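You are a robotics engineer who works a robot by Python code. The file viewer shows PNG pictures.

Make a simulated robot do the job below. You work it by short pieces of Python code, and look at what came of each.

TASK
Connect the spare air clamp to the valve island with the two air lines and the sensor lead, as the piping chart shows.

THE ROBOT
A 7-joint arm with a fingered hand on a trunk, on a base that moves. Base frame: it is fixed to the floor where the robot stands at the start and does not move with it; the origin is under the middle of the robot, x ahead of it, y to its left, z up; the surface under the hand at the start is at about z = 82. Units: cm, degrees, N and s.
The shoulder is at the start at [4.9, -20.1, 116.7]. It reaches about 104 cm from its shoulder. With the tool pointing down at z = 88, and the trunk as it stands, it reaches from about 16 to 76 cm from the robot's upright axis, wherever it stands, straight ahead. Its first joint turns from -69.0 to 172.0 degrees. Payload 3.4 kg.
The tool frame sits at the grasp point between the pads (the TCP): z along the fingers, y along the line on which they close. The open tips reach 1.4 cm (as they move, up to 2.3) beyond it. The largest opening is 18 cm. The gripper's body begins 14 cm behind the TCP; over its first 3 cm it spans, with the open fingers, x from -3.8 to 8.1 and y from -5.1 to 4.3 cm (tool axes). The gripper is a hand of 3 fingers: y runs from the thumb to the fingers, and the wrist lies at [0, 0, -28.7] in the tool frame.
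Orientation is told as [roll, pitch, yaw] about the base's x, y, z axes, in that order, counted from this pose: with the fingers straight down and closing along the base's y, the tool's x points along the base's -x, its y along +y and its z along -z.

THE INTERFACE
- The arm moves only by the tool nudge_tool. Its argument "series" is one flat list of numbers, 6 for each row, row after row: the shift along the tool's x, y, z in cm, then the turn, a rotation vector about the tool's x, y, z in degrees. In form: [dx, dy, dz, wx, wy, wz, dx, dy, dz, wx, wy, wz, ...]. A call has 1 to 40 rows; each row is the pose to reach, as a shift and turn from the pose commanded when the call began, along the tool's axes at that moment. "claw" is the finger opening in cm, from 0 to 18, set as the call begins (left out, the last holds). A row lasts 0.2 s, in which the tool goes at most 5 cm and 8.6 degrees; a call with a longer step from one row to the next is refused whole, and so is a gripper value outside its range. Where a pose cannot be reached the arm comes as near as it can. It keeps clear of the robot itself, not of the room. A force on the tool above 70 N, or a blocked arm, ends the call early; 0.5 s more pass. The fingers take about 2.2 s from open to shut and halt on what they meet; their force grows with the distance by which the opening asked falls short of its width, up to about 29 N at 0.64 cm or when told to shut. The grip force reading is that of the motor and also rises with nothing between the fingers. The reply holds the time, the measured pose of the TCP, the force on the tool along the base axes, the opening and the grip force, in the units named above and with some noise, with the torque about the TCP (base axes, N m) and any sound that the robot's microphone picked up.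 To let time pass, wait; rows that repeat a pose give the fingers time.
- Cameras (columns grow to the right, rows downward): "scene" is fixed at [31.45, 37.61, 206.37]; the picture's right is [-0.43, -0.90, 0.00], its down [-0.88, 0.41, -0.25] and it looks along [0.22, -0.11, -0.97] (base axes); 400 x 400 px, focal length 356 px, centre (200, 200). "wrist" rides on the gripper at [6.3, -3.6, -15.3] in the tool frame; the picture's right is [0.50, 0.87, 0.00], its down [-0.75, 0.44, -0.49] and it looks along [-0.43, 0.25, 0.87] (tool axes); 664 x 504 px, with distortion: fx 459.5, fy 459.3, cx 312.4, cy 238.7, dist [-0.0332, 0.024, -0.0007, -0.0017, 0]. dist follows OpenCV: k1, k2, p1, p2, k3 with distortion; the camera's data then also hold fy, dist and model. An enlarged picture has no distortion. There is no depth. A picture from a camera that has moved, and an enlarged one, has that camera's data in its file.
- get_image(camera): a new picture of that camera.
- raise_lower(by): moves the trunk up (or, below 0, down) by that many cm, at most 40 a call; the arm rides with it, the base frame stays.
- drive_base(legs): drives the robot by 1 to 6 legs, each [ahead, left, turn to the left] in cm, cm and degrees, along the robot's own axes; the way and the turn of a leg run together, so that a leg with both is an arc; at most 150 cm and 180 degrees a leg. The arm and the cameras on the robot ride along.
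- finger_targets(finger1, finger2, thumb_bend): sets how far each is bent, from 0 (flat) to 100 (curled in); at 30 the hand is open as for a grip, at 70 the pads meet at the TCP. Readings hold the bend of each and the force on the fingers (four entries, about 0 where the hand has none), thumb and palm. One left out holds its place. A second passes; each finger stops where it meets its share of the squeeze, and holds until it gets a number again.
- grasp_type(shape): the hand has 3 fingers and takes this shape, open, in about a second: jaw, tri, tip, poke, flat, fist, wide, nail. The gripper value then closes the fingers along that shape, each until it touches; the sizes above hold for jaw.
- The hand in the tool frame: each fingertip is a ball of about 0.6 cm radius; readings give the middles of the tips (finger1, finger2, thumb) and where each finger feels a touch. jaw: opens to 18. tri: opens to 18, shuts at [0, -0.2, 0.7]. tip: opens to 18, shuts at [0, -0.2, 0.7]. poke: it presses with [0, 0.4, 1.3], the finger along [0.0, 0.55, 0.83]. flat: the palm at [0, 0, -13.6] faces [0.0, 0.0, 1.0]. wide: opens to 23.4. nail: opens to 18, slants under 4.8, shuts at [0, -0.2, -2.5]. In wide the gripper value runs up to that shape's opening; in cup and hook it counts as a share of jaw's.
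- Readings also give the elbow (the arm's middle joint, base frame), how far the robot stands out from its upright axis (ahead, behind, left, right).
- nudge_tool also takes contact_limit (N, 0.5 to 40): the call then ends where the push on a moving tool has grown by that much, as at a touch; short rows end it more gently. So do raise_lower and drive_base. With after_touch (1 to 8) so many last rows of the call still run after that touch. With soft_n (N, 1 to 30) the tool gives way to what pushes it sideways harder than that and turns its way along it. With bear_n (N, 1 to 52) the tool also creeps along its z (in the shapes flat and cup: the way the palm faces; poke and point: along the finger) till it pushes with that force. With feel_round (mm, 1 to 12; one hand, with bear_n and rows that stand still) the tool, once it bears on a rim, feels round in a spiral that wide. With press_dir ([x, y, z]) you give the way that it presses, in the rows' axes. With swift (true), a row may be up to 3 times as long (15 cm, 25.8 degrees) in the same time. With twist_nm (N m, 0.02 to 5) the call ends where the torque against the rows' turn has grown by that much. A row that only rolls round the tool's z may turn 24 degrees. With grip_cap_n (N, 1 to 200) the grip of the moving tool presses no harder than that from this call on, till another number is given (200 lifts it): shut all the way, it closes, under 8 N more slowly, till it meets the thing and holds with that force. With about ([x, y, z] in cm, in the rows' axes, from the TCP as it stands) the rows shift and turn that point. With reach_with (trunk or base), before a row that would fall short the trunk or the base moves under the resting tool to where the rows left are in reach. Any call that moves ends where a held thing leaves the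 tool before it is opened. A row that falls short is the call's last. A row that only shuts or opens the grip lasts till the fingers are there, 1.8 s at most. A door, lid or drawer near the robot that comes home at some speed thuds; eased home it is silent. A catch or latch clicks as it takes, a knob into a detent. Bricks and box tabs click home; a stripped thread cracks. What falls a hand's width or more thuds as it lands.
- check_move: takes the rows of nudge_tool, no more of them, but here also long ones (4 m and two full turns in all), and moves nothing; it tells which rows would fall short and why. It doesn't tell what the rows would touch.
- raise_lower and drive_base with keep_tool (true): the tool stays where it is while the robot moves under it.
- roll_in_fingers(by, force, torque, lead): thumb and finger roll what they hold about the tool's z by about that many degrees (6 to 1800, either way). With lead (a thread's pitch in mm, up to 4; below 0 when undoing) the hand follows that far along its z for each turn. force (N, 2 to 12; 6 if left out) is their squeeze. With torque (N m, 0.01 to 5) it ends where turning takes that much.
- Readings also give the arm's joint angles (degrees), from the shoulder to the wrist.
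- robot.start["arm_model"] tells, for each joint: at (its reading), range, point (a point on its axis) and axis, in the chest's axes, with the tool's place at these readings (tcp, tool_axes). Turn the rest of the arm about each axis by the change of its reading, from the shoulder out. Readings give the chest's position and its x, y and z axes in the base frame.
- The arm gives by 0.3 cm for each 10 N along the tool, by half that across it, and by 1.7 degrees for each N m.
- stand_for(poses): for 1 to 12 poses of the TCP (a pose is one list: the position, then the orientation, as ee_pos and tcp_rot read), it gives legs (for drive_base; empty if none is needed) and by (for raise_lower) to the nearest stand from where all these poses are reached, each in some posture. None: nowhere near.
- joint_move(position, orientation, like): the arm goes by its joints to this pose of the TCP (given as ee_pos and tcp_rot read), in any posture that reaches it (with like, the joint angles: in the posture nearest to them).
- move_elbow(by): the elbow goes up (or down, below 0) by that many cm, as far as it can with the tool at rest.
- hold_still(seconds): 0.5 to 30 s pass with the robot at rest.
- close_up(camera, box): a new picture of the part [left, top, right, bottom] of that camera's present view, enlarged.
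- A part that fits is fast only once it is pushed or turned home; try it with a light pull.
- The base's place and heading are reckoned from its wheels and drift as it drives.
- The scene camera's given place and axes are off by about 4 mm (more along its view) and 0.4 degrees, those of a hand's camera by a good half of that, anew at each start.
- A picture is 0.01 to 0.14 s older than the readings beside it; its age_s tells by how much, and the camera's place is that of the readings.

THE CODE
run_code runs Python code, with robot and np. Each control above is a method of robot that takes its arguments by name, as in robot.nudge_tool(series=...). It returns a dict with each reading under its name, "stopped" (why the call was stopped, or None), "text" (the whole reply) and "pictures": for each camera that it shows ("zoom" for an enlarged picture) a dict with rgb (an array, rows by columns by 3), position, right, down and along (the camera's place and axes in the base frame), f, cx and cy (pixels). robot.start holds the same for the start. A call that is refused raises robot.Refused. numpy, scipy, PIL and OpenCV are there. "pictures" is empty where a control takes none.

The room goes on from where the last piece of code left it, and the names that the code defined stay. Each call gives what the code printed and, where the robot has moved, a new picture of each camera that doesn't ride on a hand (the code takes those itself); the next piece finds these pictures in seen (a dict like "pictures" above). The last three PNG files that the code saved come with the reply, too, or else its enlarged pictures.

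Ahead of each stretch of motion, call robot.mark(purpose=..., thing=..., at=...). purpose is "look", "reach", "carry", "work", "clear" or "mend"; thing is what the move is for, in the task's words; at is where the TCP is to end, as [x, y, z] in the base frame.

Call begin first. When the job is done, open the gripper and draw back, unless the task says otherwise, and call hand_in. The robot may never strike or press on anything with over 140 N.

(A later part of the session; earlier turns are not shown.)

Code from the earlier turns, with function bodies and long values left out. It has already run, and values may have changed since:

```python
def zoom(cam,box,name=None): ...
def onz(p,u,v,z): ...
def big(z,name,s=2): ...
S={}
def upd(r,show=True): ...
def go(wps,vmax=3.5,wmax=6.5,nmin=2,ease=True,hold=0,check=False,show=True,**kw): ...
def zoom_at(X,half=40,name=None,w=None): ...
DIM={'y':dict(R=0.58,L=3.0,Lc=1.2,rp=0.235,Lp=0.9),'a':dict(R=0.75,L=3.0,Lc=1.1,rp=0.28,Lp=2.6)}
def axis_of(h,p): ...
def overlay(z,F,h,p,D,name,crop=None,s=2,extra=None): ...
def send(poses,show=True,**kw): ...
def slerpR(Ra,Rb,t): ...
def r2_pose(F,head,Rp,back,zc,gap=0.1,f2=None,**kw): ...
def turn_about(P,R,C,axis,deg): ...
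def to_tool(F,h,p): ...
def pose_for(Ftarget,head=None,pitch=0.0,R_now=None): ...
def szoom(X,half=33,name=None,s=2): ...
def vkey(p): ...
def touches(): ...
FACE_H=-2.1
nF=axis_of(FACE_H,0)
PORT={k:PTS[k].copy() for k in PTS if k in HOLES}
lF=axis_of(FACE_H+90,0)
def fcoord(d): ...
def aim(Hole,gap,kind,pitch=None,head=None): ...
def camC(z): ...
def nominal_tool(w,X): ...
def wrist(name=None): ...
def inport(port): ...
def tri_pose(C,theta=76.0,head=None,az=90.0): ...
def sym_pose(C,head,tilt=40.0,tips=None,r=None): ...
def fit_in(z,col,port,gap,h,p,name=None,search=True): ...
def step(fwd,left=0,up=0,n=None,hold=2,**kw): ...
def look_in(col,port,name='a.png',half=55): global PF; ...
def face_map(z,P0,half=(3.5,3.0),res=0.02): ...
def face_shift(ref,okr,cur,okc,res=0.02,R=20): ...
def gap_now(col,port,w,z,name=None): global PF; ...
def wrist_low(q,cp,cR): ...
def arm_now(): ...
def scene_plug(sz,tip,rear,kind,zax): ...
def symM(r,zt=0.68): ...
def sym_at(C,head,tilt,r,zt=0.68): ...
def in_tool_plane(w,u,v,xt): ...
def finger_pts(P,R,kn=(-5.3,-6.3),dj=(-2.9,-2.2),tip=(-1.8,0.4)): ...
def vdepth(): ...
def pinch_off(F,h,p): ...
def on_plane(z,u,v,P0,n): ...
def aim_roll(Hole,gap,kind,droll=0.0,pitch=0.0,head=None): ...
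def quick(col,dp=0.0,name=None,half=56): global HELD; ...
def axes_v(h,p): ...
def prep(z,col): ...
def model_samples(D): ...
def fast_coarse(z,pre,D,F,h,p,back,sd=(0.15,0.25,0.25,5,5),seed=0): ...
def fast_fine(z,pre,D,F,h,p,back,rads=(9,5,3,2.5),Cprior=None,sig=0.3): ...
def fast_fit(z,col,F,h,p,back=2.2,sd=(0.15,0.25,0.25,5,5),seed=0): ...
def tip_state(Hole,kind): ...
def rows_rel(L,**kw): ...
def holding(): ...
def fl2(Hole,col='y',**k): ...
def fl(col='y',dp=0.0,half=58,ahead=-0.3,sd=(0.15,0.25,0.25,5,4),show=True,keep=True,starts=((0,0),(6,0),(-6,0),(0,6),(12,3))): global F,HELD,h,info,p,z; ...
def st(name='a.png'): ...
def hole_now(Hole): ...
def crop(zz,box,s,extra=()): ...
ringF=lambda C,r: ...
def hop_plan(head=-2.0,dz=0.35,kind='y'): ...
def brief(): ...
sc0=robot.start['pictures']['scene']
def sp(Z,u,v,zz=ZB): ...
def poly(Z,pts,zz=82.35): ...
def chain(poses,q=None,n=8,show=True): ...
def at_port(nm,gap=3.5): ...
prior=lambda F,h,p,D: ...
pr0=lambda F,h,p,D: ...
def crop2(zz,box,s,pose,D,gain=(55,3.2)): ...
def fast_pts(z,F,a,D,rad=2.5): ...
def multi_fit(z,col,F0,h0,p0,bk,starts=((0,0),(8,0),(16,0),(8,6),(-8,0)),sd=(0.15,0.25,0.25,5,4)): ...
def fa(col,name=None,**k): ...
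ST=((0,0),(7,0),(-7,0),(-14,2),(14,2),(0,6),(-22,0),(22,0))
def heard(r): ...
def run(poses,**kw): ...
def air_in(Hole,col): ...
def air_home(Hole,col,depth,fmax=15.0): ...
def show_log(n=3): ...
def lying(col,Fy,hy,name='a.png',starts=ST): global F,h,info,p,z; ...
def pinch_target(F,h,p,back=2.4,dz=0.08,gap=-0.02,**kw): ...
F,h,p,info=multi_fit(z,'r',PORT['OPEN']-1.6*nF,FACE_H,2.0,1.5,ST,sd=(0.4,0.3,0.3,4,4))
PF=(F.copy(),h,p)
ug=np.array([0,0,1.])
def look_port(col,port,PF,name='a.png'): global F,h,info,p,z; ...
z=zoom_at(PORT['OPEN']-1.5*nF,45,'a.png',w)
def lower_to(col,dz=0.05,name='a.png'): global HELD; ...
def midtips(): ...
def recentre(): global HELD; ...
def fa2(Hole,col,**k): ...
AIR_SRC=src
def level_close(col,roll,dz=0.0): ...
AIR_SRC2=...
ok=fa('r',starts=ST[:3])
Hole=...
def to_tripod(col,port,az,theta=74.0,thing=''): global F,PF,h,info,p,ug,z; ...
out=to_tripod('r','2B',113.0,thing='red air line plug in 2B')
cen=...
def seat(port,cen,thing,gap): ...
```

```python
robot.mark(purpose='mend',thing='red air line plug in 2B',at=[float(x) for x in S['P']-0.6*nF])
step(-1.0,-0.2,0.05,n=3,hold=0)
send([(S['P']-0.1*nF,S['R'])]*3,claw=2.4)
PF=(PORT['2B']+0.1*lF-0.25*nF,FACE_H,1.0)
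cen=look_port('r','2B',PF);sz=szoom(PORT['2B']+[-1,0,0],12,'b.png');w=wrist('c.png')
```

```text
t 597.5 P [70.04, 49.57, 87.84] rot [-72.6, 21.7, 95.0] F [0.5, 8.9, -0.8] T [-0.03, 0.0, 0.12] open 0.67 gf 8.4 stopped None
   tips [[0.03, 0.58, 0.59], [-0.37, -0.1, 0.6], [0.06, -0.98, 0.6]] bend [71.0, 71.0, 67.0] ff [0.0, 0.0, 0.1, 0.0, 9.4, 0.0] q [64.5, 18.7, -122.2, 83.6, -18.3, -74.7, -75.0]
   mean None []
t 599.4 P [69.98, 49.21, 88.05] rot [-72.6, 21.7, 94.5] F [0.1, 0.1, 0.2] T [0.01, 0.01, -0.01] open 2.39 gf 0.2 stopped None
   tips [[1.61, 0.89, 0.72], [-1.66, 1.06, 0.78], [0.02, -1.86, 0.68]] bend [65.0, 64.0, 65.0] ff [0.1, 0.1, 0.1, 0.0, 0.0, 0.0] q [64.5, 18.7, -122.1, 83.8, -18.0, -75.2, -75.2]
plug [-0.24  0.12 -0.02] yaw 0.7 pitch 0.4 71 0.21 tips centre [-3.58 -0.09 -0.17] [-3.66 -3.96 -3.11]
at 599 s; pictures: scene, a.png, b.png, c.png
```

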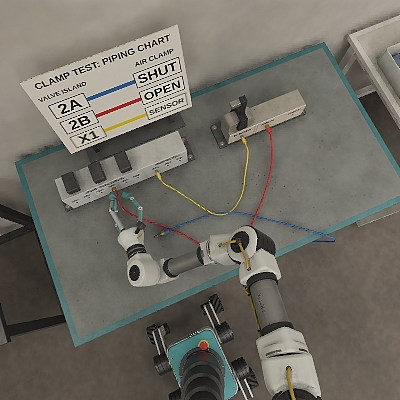

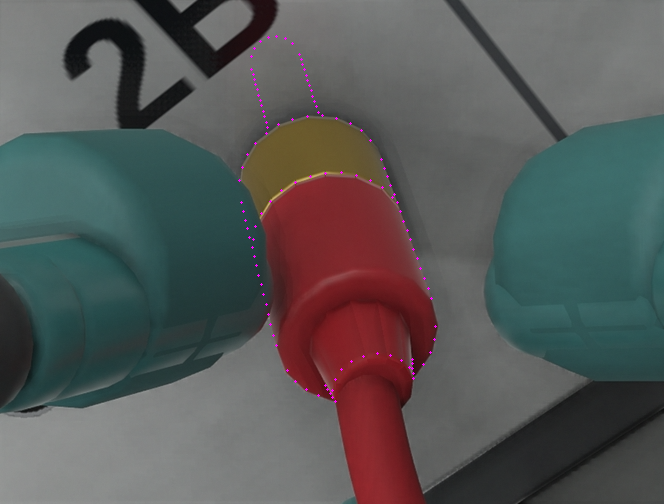

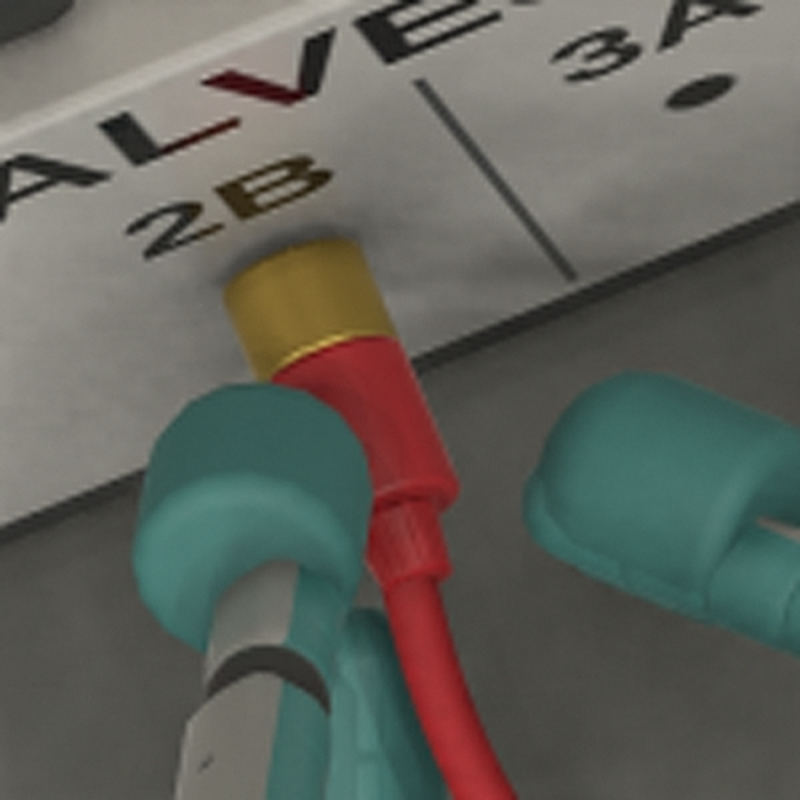

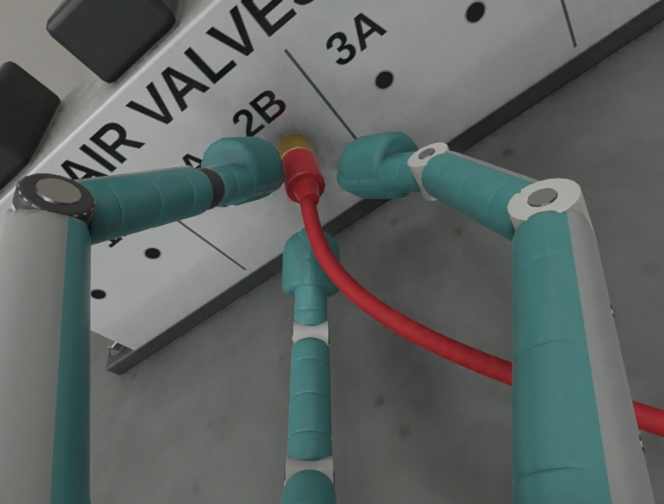

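```python
def cage(cen,back=4.2):
    d=-cen[1]*lF+(-back-cen[0])*nF-np.array([0,0,cen[2]])
    send([(S['P']+d*t,S['R']) for t in (0.6,1.0)],show=False,grip_cap_n=13)
    r=send([(S['P'],S['R'])]*3,claw=0.1);touches();print(r.get('mean force'))
    f=r['finger forces'];return min(f[0],f[1],f[4])>1.5 and np.linalg.norm(r['ft_force'])<4
robot.mark(purpose='work',thing='red air line plug into 2B',at=[float(x) for x in S['P']+0.3*nF])
good=cage(cen);print(good)
w=wrist();z=zoom_at(PORT['2B']-2.8*nF,55,'a.png',w);sz=szoom(PORT['2B']+[-2,0,0],12,'b.png')
```

```text
t 601.5 P [69.23, 49.34, 88.11] rot [-72.5, 21.7, 94.6] F [-1.8, 1.8, -0.4] T [0.01, -0.05, 0.0] open 0.22 gf 4.7 stopped None
   tips [[0.7, 0.34, 0.74], [-0.68, 0.41, 0.82], [0.01, -0.9, 0.84]] bend [69.0, 69.0, 69.0] ff [1.7, 0.0, 0.0, 0.1, 2.1, 0.0] q [64.3, 19.0, -122.0, 84.9, -18.2, -76.2, -75.5]
   touch 0 tip [69.9  48.54 87.86] d [0.38 0.22 0.05]
   touch 2 tip [70.28 49.64 88.68] d [-0.04 -0.21 -0.32]
[-1.02, 0.38, 0.05]
False
at 602 s; pictures: scene, a.png, b.png
```

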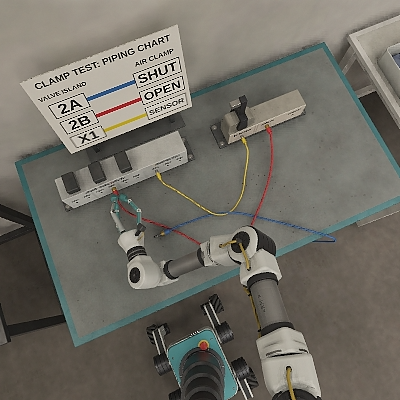

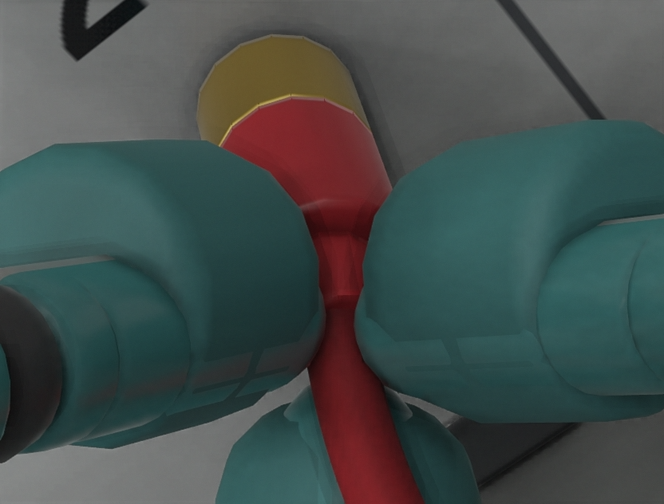

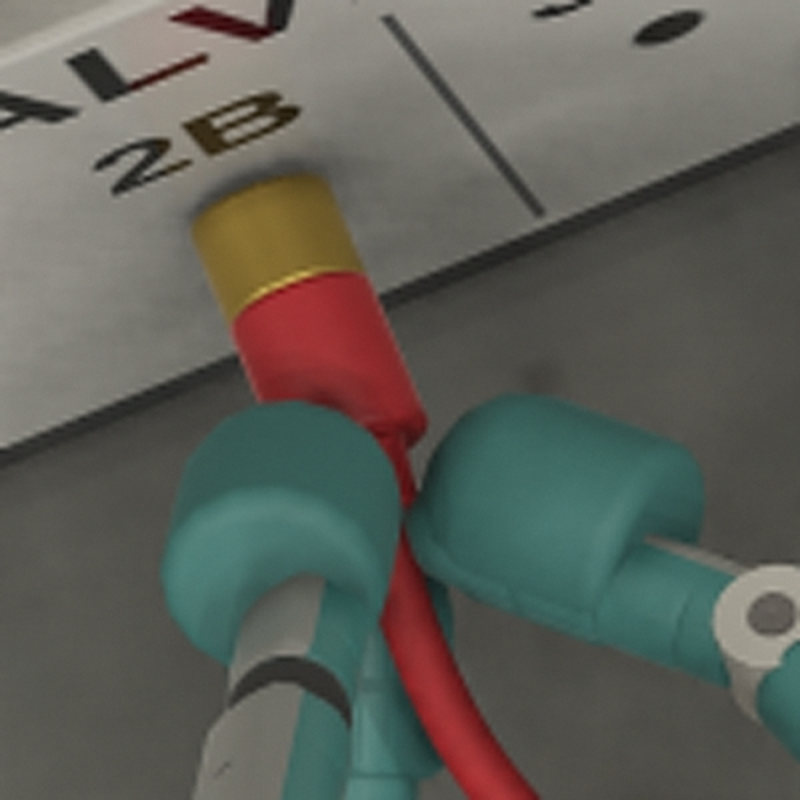

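```python
r=send([(S['P']-0.08*lF,S['R'])]*3,show=True);touches()
r=step(1.5,0,0.0,n=9,hold=2,contact_limit=22);touches()
w=wrist();z=zoom_at(PORT['2B']-2.0*nF,50,'a.png',w);sz=szoom(PORT['2B']+[-1,0,0],12,'b.png')
```

```text
t 602.2 P [69.23, 49.34, 88.12] rot [-72.6, 21.7, 94.6] F [-2.2, 0.4, 0.5] T [-0.02, 0.02, -0.01] open 0.22 gf 4.5 stopped None
   tips [[0.7, 0.34, 0.74], [-0.68, 0.41, 0.82], [0.01, -0.9, 0.84]] bend [69.0, 69.0, 69.0] ff [1.8, 0.0, 0.0, 0.0, 2.1, 0.0] q [64.4, 19.0, -122.0, 84.9, -18.2, -76.2, -75.5]
   touch 0 tip [69.9  48.54 87.87] d [0.34 0.29 0.09]
   touch 2 tip [70.28 49.64 88.69] d [-0.02 -0.25 -0.34]
t 605.1 P [69.84, 49.45, 88.13] rot [-72.5, 21.7, 94.8] F [-20.1, 0.3, 3.6] T [-0.03, -0.03, -0.04] open 0.53 gf 13.3 stopped None
   tips [[0.7, 0.63, 0.7], [-0.68, 0.58, 0.81], [0.05, -0.76, 0.58]] bend [69.0, 69.0, 69.0] ff [9.6, 0.6, 0.1, 0.1, 9.5, 0.1] q [64.4, 18.6, -121.8, 83.5, -17.9, -74.7, -75.5]
   mean [-19.7, 0.53, 2.99] ['heard: snap']
   touch 0 tip [70.4  48.54 87.63] d [0.07 0.33 0.02]
   touch 1 tip [70.41 49.84 87.14] d [ 0.06 -0.28  0.39]
   touch 2 tip [70.61 49.67 88.66] d [ 0.4  -0.25 -0.33]
at 605 s; pictures: scene, a.png, b.png
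```

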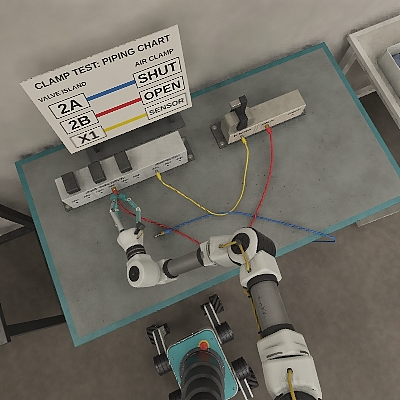

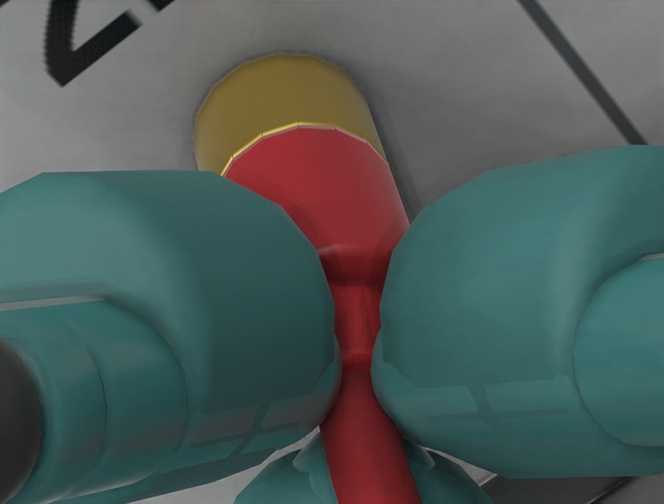

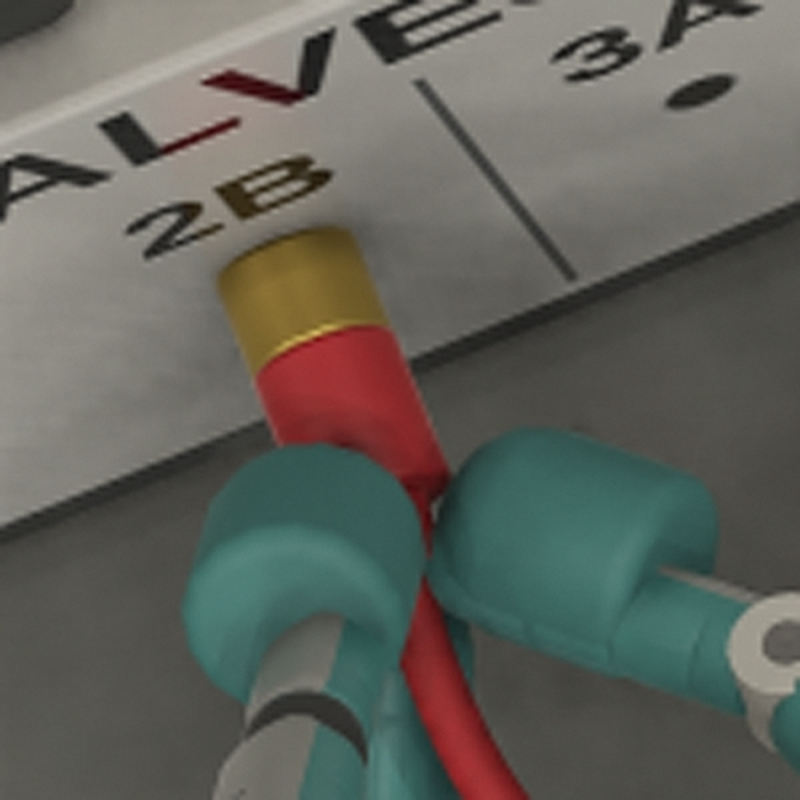

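```python
robot.mark(purpose='work',thing='red air line plug in 2B, light pull',at=[float(x) for x in S['P']-0.5*nF])
step(-1.3,0,0.05,n=6,hold=2);touches()
w=wrist();sz=szoom(PORT['2B']+[-1,0,0],12,'a.png')
robot.mark(purpose='clear',thing='red air line plug in 2B',at=[float(x) for x in S['P']+7*ug-3*nF])
send([(S['P']+0.2*nF,S['R'])]*3,claw=3.6,show=False)
go([(S['P']+2.5*ug-0.5*nF,S['R']),(S['P']+7.0*ug-3.0*nF,S['R'])],vmax=2.2)
s2=zoom('scene',[135,195,205,265]);big(s2,'b.png',2)
s3=zoom('scene',[90,100,350,360]);big(s3,'c.png',2)
```

```text
t 606.8 P [69.49, 49.36, 88.03] rot [-72.6, 21.7, 94.6] F [-2.9, 2.6, 0.2] T [0.03, -0.03, 0.01] open 0.22 gf 4.9 stopped None
   tips [[0.7, 0.56, 0.78], [-0.71, 0.54, 0.94], [0.1, -0.84, 0.63]] bend [69.0, 69.0, 69.0] ff [1.9, 0.0, 0.0, 0.0, 2.0, 0.0] q [64.3, 19.1, -121.6, 84.9, -18.3, -75.9, -75.8]
   mean [-2.37, 2.13, 0.11] []
   touch 0 tip [70.14 48.48 87.58] d [0.35 0.39 0.08]
   touch 2 tip [70.33 49.56 88.64] d [ 0.16 -0.19 -0.46]
t 609.4 P [66.84, 51.93, 94.61] rot [-72.6, 21.7, 94.6] F [0.3, 0.2, 1.3] T [-0.02, -0.01, 0.03] open 3.62 gf 0.0 stopped None
   tips [[2.13, 1.15, 0.7], [-2.1, 1.27, 0.72], [-0.01, -2.44, 0.75]] bend [62.0, 62.0, 62.0] ff [0.0, 0.0, 0.1, 0.1, 0.0, 0.0] q [67.9, 19.4, -119.2, 96.4, -14.3, -84.1, -82.0]
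at 609 s; pictures: scene, a.png, b.png, c.png
```

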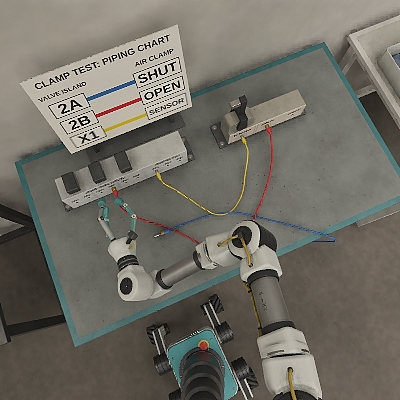

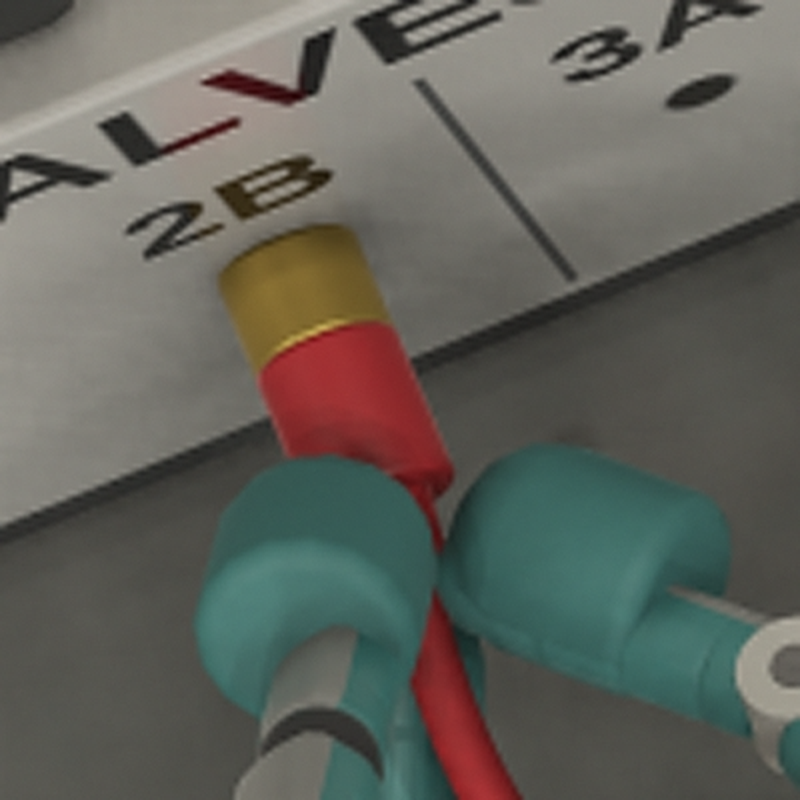

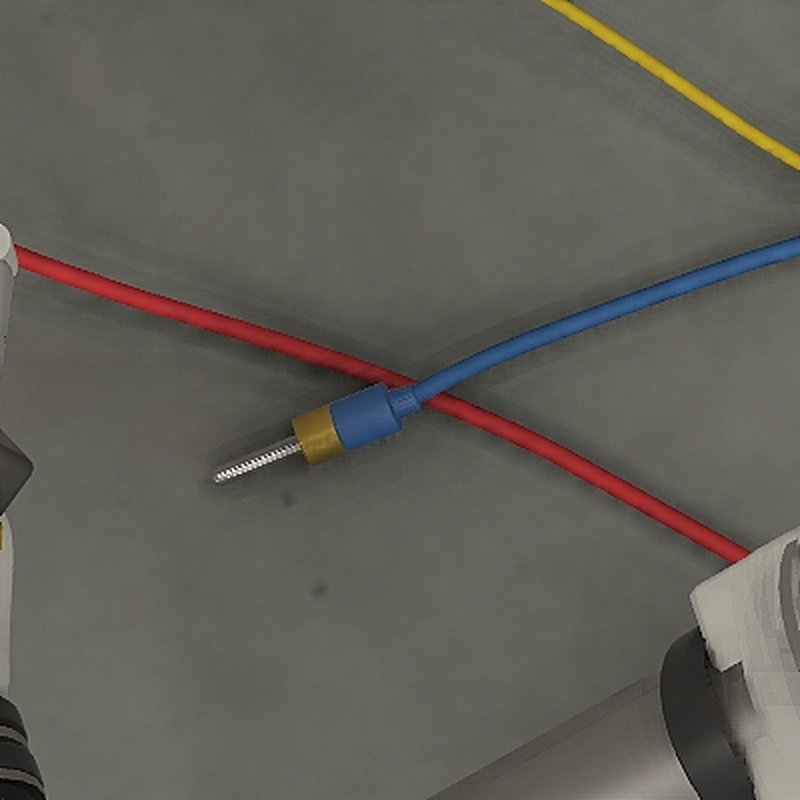

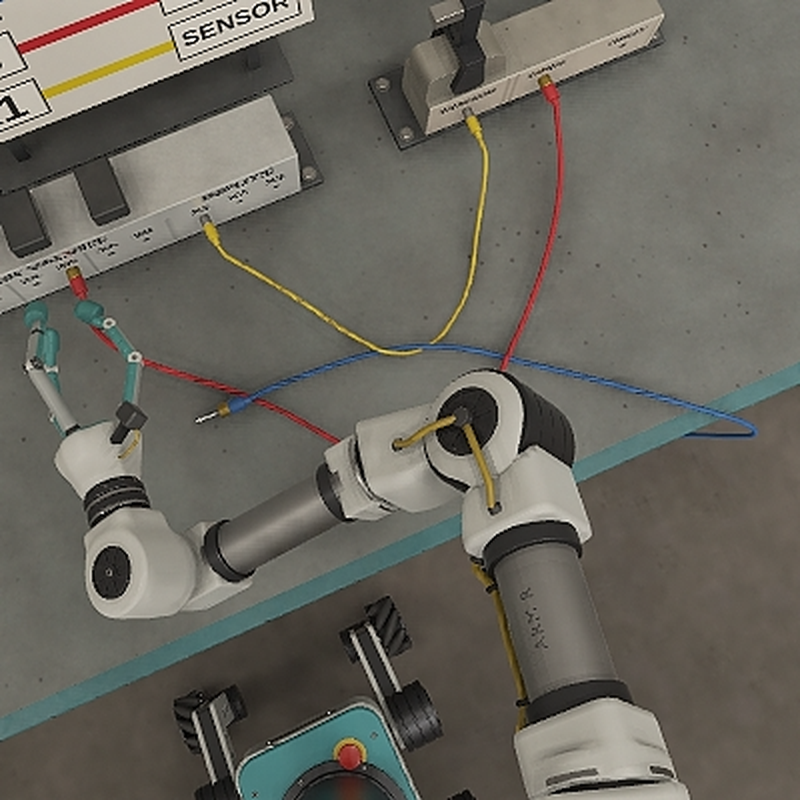

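```python
SOFF=np.array([-1.03,-0.39-0.3,0])
fr,re_,tp=sp(s2,304,441),sp(s2,392,407),sp(s2,216,478);hy=np.degrees(np.arctan2(*(tp-re_)[[1,0]]));Fy=fr+[-0.15,0.15,-0.1];print(Fy,hy)
poly(s3,[(247,402),(300,375),(380,351),(430,346),(500,357),(600,383),(700,411),(740,424)])
print('front edge',sp(s3,0,735,82.05),sp(s3,800,385,82.05),'left edge',onz(sc0,17,163,82.05)+SOFF,onz(sc0,77,345,82.05)+SOFF,'right',onz(sc0,325,43,82.05)+SOFF)
big(sc0,'a.png',2)
KW=dict(tilt=24.0,az=21.0,roll=-7.0)
Pg,Rg=r2_pose(Fy,hy,0.79,2.35,82.9,gap=0.1,f2=(-0.78,0.46,0.8),**KW)
wps=[(0.5*S['P']+0.5*Pg+[0,0,3.5],slerpR(S['R'],Rg,0.6)),(Pg+[0,0.3,4.0],Rg),(Pg+[0,0,2.4],Rg)]
r=go(wps,vmax=3.0,wmax=7,check=True)
```

```text
[53.66 40.88 82.75] 87.08080317219064
[[53.6, 37.6], [53.9, 30.8], [52.5, 21.2], [50.5, 15.8], [45.9, 9.0], [38.3, 0.0], [30.6, -8.7], [27.4, -12.1]] len 58.5
front edge [32.17 75.99 82.05] [ 28.31 -20.74  82.05] left edge [100.9   78.55  82.05] [32.17 80.47 82.05] right [ 97.06 -50.67  82.05]
14 every row is in reach
fingertips at the last pose, as now bent (base frame): [[52.4, 36.0, 84.3], [50.8, 39.7, 85.6], [54.9, 38.9, 85.9]]
at 609 s; pictures: scene, a.png
```

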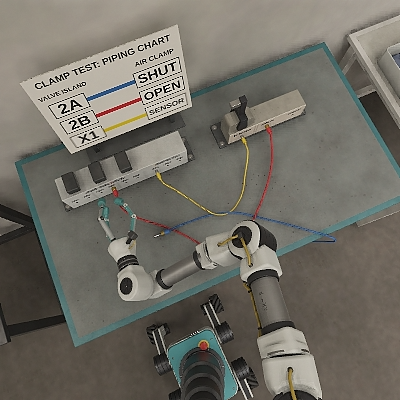

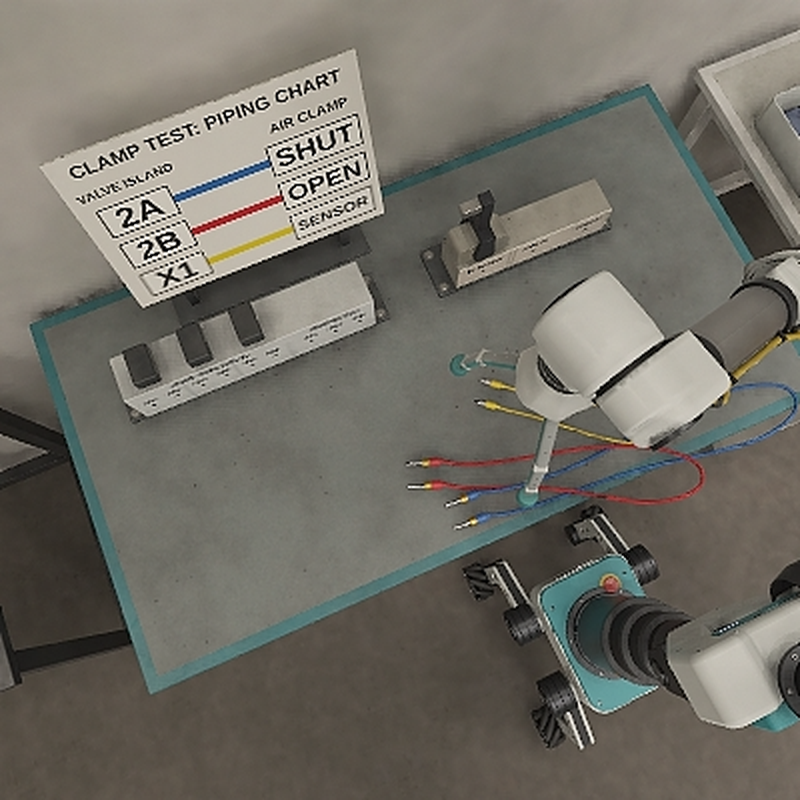

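```python
robot.mark(purpose='reach',thing='blue air line, first plug',at=[float(x) for x in Pg])
r=upd(robot.finger_targets(finger1=100,finger2=62,thumb_bend=61),False)
go(wps,vmax=3.0,wmax=7,grip_cap_n=16)
r=upd(robot.finger_targets(finger1=100,finger2=69.5,thumb_bend=61.5))
Fy,hy,ok=lying('b',Fy,hy);w=wrist('b.png')
s3=zoom('scene',[200,160,360,320]);big(s3,'c.png',2)
```

```text
t 614.1 P [52.55, 37.78, 86.04] rot [-15.8, -19.2, 112.4] F [-0.1, 0.3, 0.4] T [-0.01, 0.06, 0.0] open 7.06 gf 0.0 stopped None
   tips [[-3.83, -2.18, -7.04], [-2.1, 1.27, 0.72], [0.05, -2.61, 0.73]] bend [100.0, 62.0, 61.0] ff [0.1, 0.0, 0.0, 0.0, 0.0, 0.0] q [87.3, 50.9, -118.7, 113.3, 77.9, -38.2, -135.5]
t 615.0 P [52.55, 37.8, 86.03] rot [-15.7, -19.2, 112.3] F [-0.9, -0.2, 0.4] T [-0.04, 0.01, 0.01] open 7.12 gf 0.1 stopped None
   tips [[-3.83, -2.18, -7.04], [-0.72, 0.56, 0.72], [0.05, -2.61, 0.73]] bend [100.0, 69.0, 61.0] ff [0.0, 0.1, 0.0, 0.0, 0.1, 0.0] q [87.3, 50.8, -118.7, 113.4, 77.8, -38.3, -135.4]
lying [53.5  40.9  82.75] 86.0 -5.7 {'n': 104, 'med': 0.37, 'inl': 96, 'tries': [56, 96]} tips [-2.67  1.28  2.45 -2.28 -1.9   3.05]
at 615 s; pictures: scene, a.png, b.png, c.png
```

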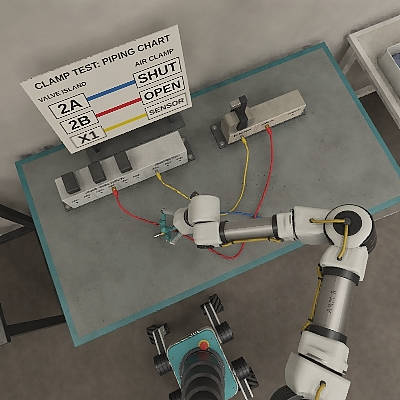

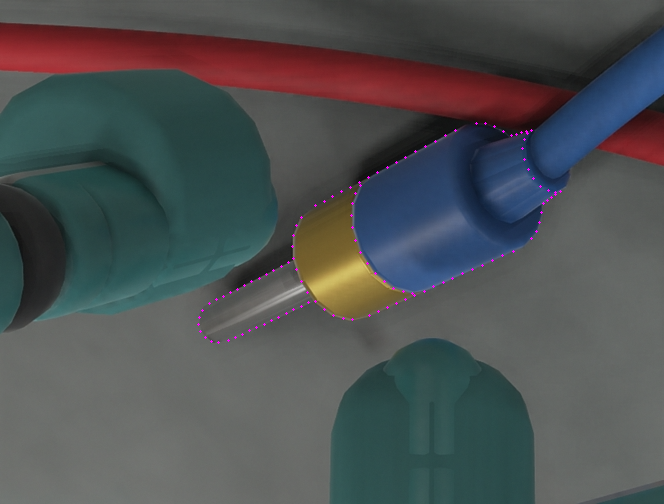

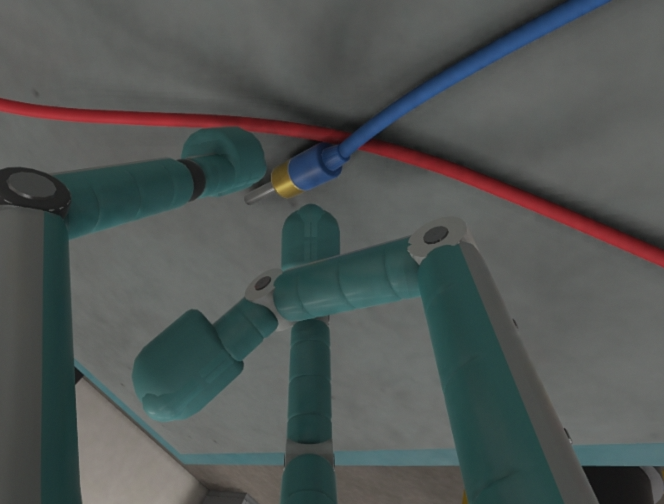

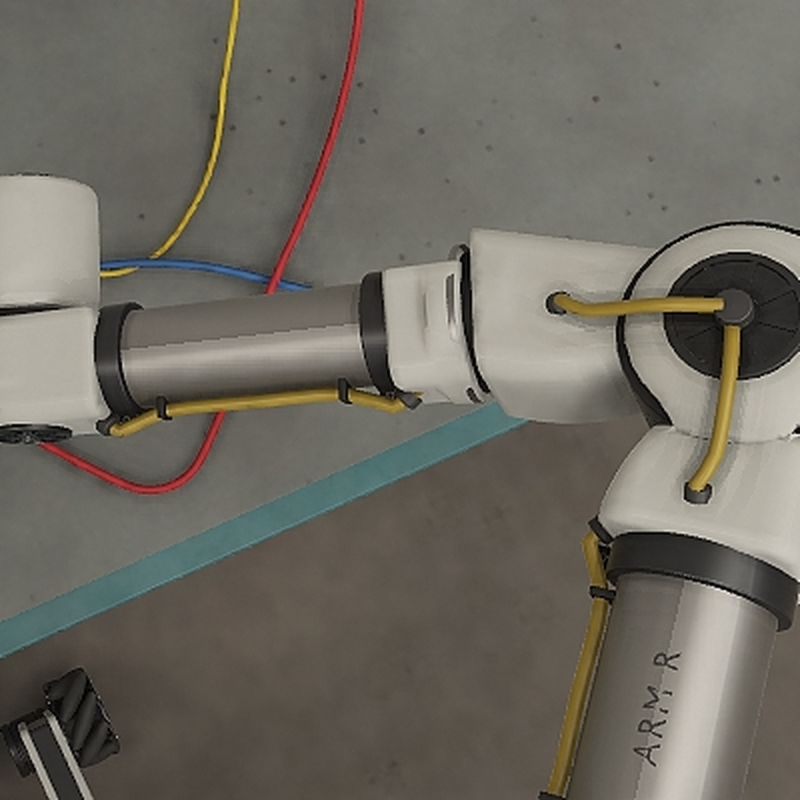

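```python
a=axis_of(h,0);l=axis_of(h+90,0)
for u,v in ((20,46),(150,54),(300,72),(450,96),(640,136)):
    for zz in (82.3,82.6):
        X=onz(z,u,v,zz)-F;print((u,v),zz,'along %.2f left %.2f'%(X@a,X@l),end=' | ')
    print('width',np.linalg.norm(onz(z,u,v-20,82.3)-onz(z,u,v+20,82.3)).round(2))
```

```text
(20, 46) 82.3 along 2.60 left -4.56 | (20, 46) 82.6 along 2.30 left -4.55 | width 0.6
(150, 54) 82.3 along 0.83 left -3.49 | (150, 54) 82.6 along 0.58 left -3.50 | width 0.57
(300, 72) 82.3 along -0.97 left -2.26 | (300, 72) 82.6 along -1.19 left -2.29 | width 0.55
(450, 96) 82.3 along -2.59 left -1.05 | (450, 96) 82.6 along -2.79 left -1.10 | width 0.53
(640, 136) 82.3 along -4.44 left 0.47 | (640, 136) 82.6 along -4.60 left 0.40 | width 0.51
at 615 s; pictures: none, as the robot has not moved
```

```python
KW=dict(tilt=19.0,az=21.0,roll=-12.0)
r=lower_to('b',dz=-0.1);w=wrist('b.png')
```

```text
t 616.8 F [-0.3, -0.5, 0.1] None ff 0.0 0.0 tips [[-0.72, 0.56, 0.72], [0.05, -2.61, 0.73]]  []
  look: front [53.63 40.91 82.69] head 83.3 pitch -4.3 {'n': 100, 'med': 0.43, 'inl': 87, 'tries': [87], 'ok': True} az 23.1 back 2.20 (0.37, -15.2)
    tips [-2.45  1.5  -0.03 -1.96 -1.61  0.82] span 3.26 pin tip [53.95 43.55 82.48]
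at 617 s; pictures: scene, a.png, b.png
```

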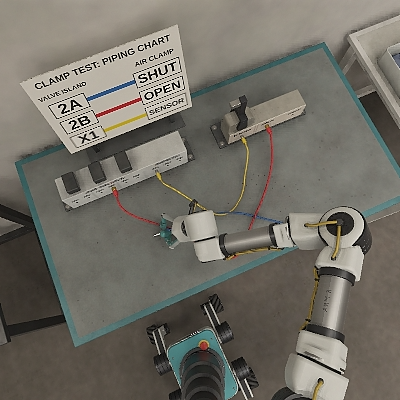

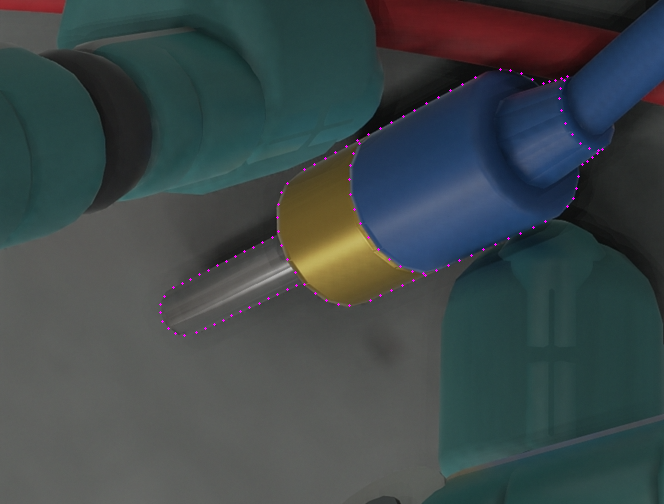

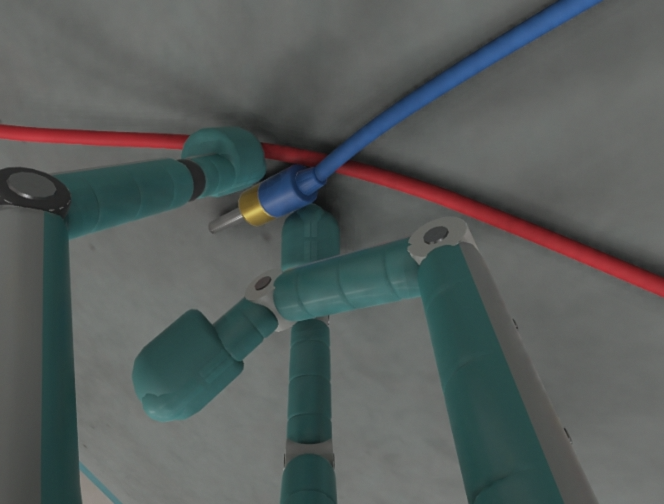

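```python
F0,h0,p0=F.copy(),h,p
C2=S['P']+S['R']@np.array(S['r']['fingertips'][1]);P_,R_=turn_about(S['P'],S['R'],C2,axis_of(h,0),4.0)
r=run([(0.5*(P_+S['P'])+[0,0,-0.05],slerpR(S['R'],R_,0.5)),(P_+[0,0,-0.1],R_)],contact_limit=1.5);touches()
w=wrist();HELD=to_tool(F0,h0,p0);fa('b','b.png',starts=ST)
if r['ft_force'][2]<1.5 and max(r['finger forces'])<1.5:
    ok=level_close('b',0,0)
```

```text
t 617.8 F [-0.2, 0.4, 0.8] None ff 0.4 0.0 tips [[-0.68, 0.38, 0.72], [-0.03, -2.65, 0.73]]  []
  look: front [53.7  40.86 82.72] head 83.3 pitch -4.0 {'n': 103, 'med': 0.45, 'inl': 90, 'tries': [90], 'ok': True} az 23.3 back 2.15 (0.19, -11.7)
    tips [-2.43  1.37 -0.09 -1.88 -1.61  0.53] span 3.10 pin tip [54.01 43.51 82.53]
t 619.1 P [52.41, 37.83, 83.54] rot [-14.8, -14.7, 110.3] F [1.3, 0.5, 3.2] T [0.02, -0.02, -0.01] open 7.3 gf 5.9 stopped None
   tips [[-3.83, -2.18, -7.04], [-0.68, 0.38, 0.72], [0.05, -1.98, 0.94]] bend [100.0, 70.0, 66.0] ff [0.0, 5.8, 0.1, 0.0, 6.0, 0.1] q [85.5, 48.1, -121.1, 113.0, 67.5, -39.5, -125.3]
[0.58, 0.7, 2.17]
   touch 1 tip [51.94 38.57 82.95] d [ 0.37 -0.03  0.02]
   touch 2 tip [54.41 38.63 83.14] d [-0.43  0.06 -0.07]
  look: front [53.55 40.91 82.53] head 84.7 pitch -3.3 {'n': 76, 'med': 0.29, 'inl': 64, 'tries': [63, 62, 62, 62, 64], 'ok': True} az 21.9 back 2.27 (0.13, -4.9)
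    tips [-2.41  1.25  0.02 -2.14 -1.21  0.23] span 2.48 pin tip [53.8  43.57 82.38]
at 619 s; pictures: scene, b.png, a.png
```

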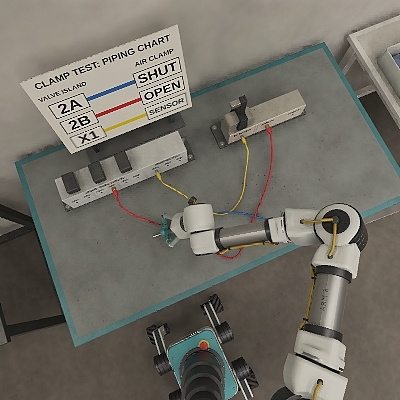

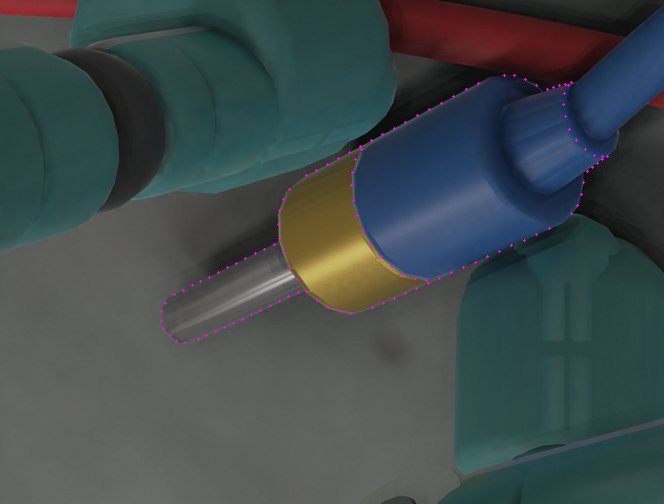

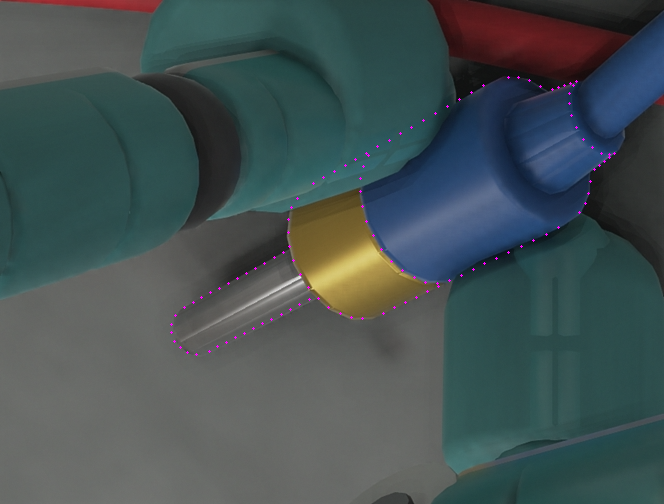

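```python
robot.mark(purpose='carry',thing='blue air line, first plug to 2A',at=[67.8,53.6,88.5])
rows_rel([(0,0,0.2),(0,0,0.45),(0,0,0.55)]);touches()
r=upd(robot.finger_targets(finger1=100,finger2=70.4,thumb_bend=69.5)); print(r.get('mean force'));touches()
recentre();fa('b','a.png',starts=ST);print(HELD)
```

```text
t 620.3 F [1.0, -0.2, -0.9] None ff 5.9 6.0 tips [[-0.64, 0.27, 0.74], [0.08, -2.02, 0.97]] None []
   touch 1 tip [52.11 38.71 83.35] d [0.23 0.04 0.04]
   touch 2 tip [54.51 38.76 83.52] d [-0.47  0.06 -0.09]
t 621.2 P [52.49, 37.96, 83.96] rot [-14.8, -14.8, 110.3] F [0.4, 0.8, 0.5] T [-0.03, -0.03, -0.01] open 7.18 gf 9.0 stopped None
   tips [[-3.83, -2.18, -7.04], [-0.75, 1.25, 1.02], [0.01, -1.07, 0.65]] bend [100.0, 67.0, 68.0] ff [0.1, 8.9, 0.0, 0.0, 8.7, 0.0] q [86.0, 48.2, -120.9, 113.4, 68.1, -40.0, -125.5]
[-0.26, 0.11, -0.27]
   touch 1 tip [51.23 38.62 82.89] d [ 0.37 -0.11  0.16]
   touch 2 tip [53.59 38.45 83.61] d [-0.34  0.06 -0.23]
  look: front [52.8  40.62 82.89] head 81.7 pitch -2.5 {'n': 73, 'med': 0.29, 'inl': 64, 'tries': [64], 'ok': True} az 25.1 back 2.20 (0.17, -17.3)
    tips [-2.27  1.26 -0.21 -2.13 -1.09  0.52] span 2.47 pin tip [53.18 43.26 82.78]
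(array([-2.13, -0.81,  1.82]), array([-0.84, -0.39,  0.38]))
at 621 s; pictures: scene, a.png
```

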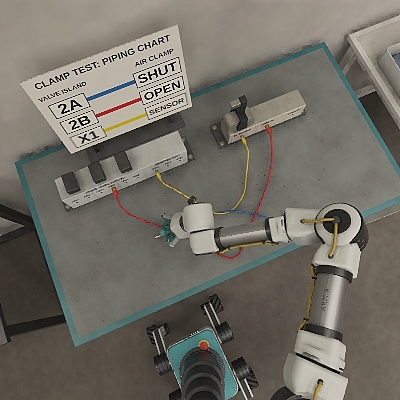

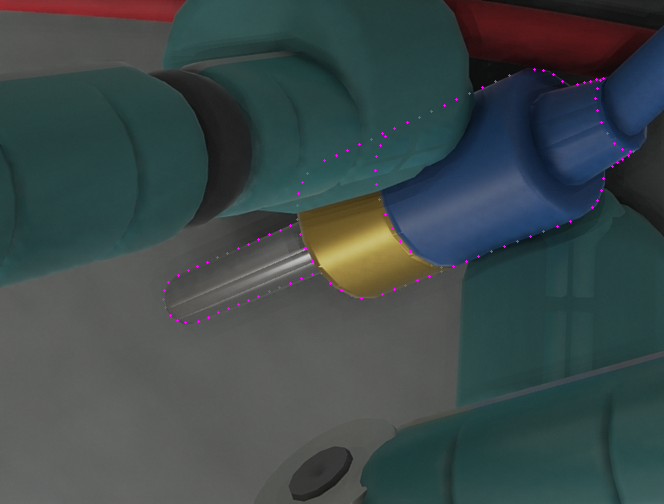

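```python
def pose_roll(Fq,hd,pp,rl):
    P_,R_=pose_for(np.array(Fq,float),head=hd,pitch=pp);return turn_about(P_,R_,P_+R_@HELD[0],axis_of(hd,pp),rl)
wps=[pose_roll([53.0,43.0,83.55],83,-2,5),pose_roll([54.5,56,83.7],84,-1,13),pose_roll([56.5,71,83.7],80,-1,13)]
r=go(wps,vmax=2.4,wmax=6,check=True)
if 'every row' in r['text']:
    go(wps,vmax=2.4,wmax=6);touches();recentre();fa('b','a.png',starts=ST)
    s3=zoom('scene',[60,100,360,400]);big(s3,'b.png',2)
```

```text
15 every row is in reach
fingertips at the last pose, as now bent (base frame): [[57.8, 69.6, 92.6], [54.9, 68.9, 83.9], [57.3, 68.8, 84.0]]
t 624.6 P [56.35, 68.12, 84.59] rot [-3.3, -22.1, 104.7] F [0.0, -2.8, 0.3] T [-0.02, -0.01, -0.02] open 7.18 gf 8.6 stopped None
   tips [[-3.83, -2.18, -7.04], [-0.5, 1.3, 0.94], [-0.01, -1.0, 0.65]] bend [100.0, 67.0, 68.0] ff [0.0, 8.7, 0.0, 0.1, 9.2, 0.0] q [83.1, 6.2, -111.6, 79.4, 97.1, -46.4, -125.1]
   touch 1 tip [54.93 68.62 83.84] d [ 0.4   0.03 -0.01]
   touch 2 tip [57.29 68.61 84.05] d [-0.39  0.03 -0.13]
  look: front [56.45 70.82 83.47] head 83.1 pitch -5.7 {'n': 73, 'med': 0.33, 'inl': 72, 'tries': [72], 'ok': True} az 22.5 back 2.23 (0.22, -5.7)
    tips [-2.35  1.17  0.1  -2.11 -1.18  0.34] span 2.37 pin tip [56.77 73.46 83.2 ]
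at 626 s; pictures: scene, a.png, b.png
```

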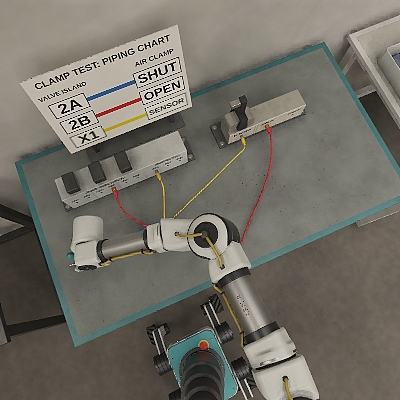

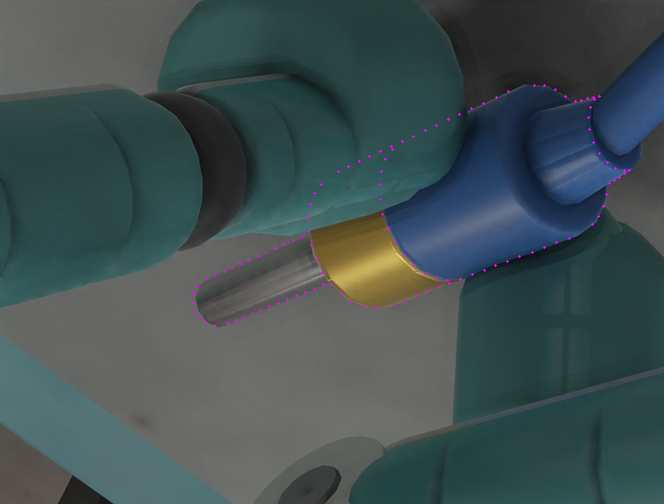

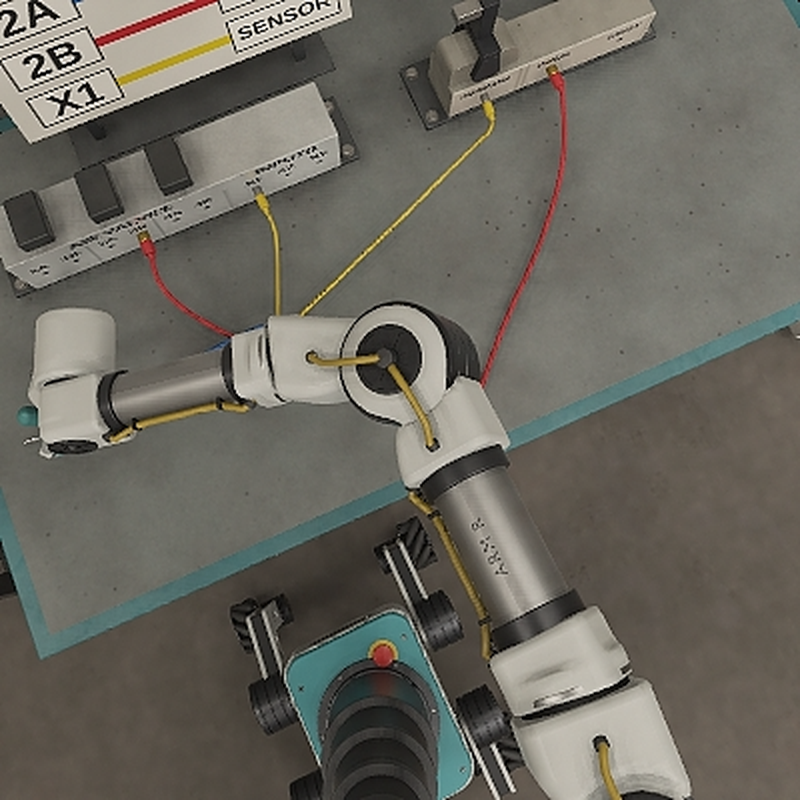

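```python
wps=[pose_roll([60.5,69.5,83.7],48,-3,3),pose_roll([64.5,62,83.7],12,-2,4),pose_roll([67,54.5,83.7],-8,-1,4),pose_roll([69.2,52.9,83.7],-10,-1,4)]
r=go(wps,vmax=2.2,wmax=7,check=True)
if 'every row' in r['text']:
    go(wps,vmax=2.2,wmax=7);touches();recentre();fa('b','a.png',starts=((8,0),(0,0),(16,0),(24,0),(-8,0),(-16,0),(32,2)));w=wrist('c.png')
    s3=zoom('scene',[60,100,360,400]);big(s3,'b.png',2)
```

```text
17 every row is in reach
fingertips at the last pose, as now bent (base frame): [[66.7, 51.2, 92.7], [67.0, 54.6, 84.0], [66.8, 52.2, 84.1]]
t 631.9 P [66.28, 53.26, 84.69] rot [-1.0, -27.7, 10.3] F [-0.3, 0.4, -0.2] T [0.01, 0.0, -0.04] open 7.19 gf 9.1 stopped None
   tips [[-3.83, -2.18, -7.04], [-0.4, 1.35, 1.06], [-0.01, -1.0, 0.65]] bend [100.0, 68.0, 68.0] ff [0.0, 9.2, 0.0, 0.1, 8.9, 0.0] q [77.0, 19.0, -111.5, 91.6, 44.3, -59.0, -7.4]
   touch 1 tip [66.89 54.72 83.92] d [-0.09 -0.48  0.04]
   touch 2 tip [66.76 52.32 84.13] d [ 0.04  0.34 -0.11]
  look: front [69.2  53.26 83.64] head -1.1 pitch 0.0 {'n': 74, 'med': 0.42, 'inl': 55, 'tries': [25, 54, 52, 54, 54, 55, 36, 19], 'ok': True} az 12.4 back 2.26 (0.21, -5.2)
    tips [-2.22  1.25  0.1  -2.3  -1.16  0.31] span 2.42 pin tip [71.87 53.21 83.64]
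at 634 s; pictures: scene, a.png, c.png, b.png
```

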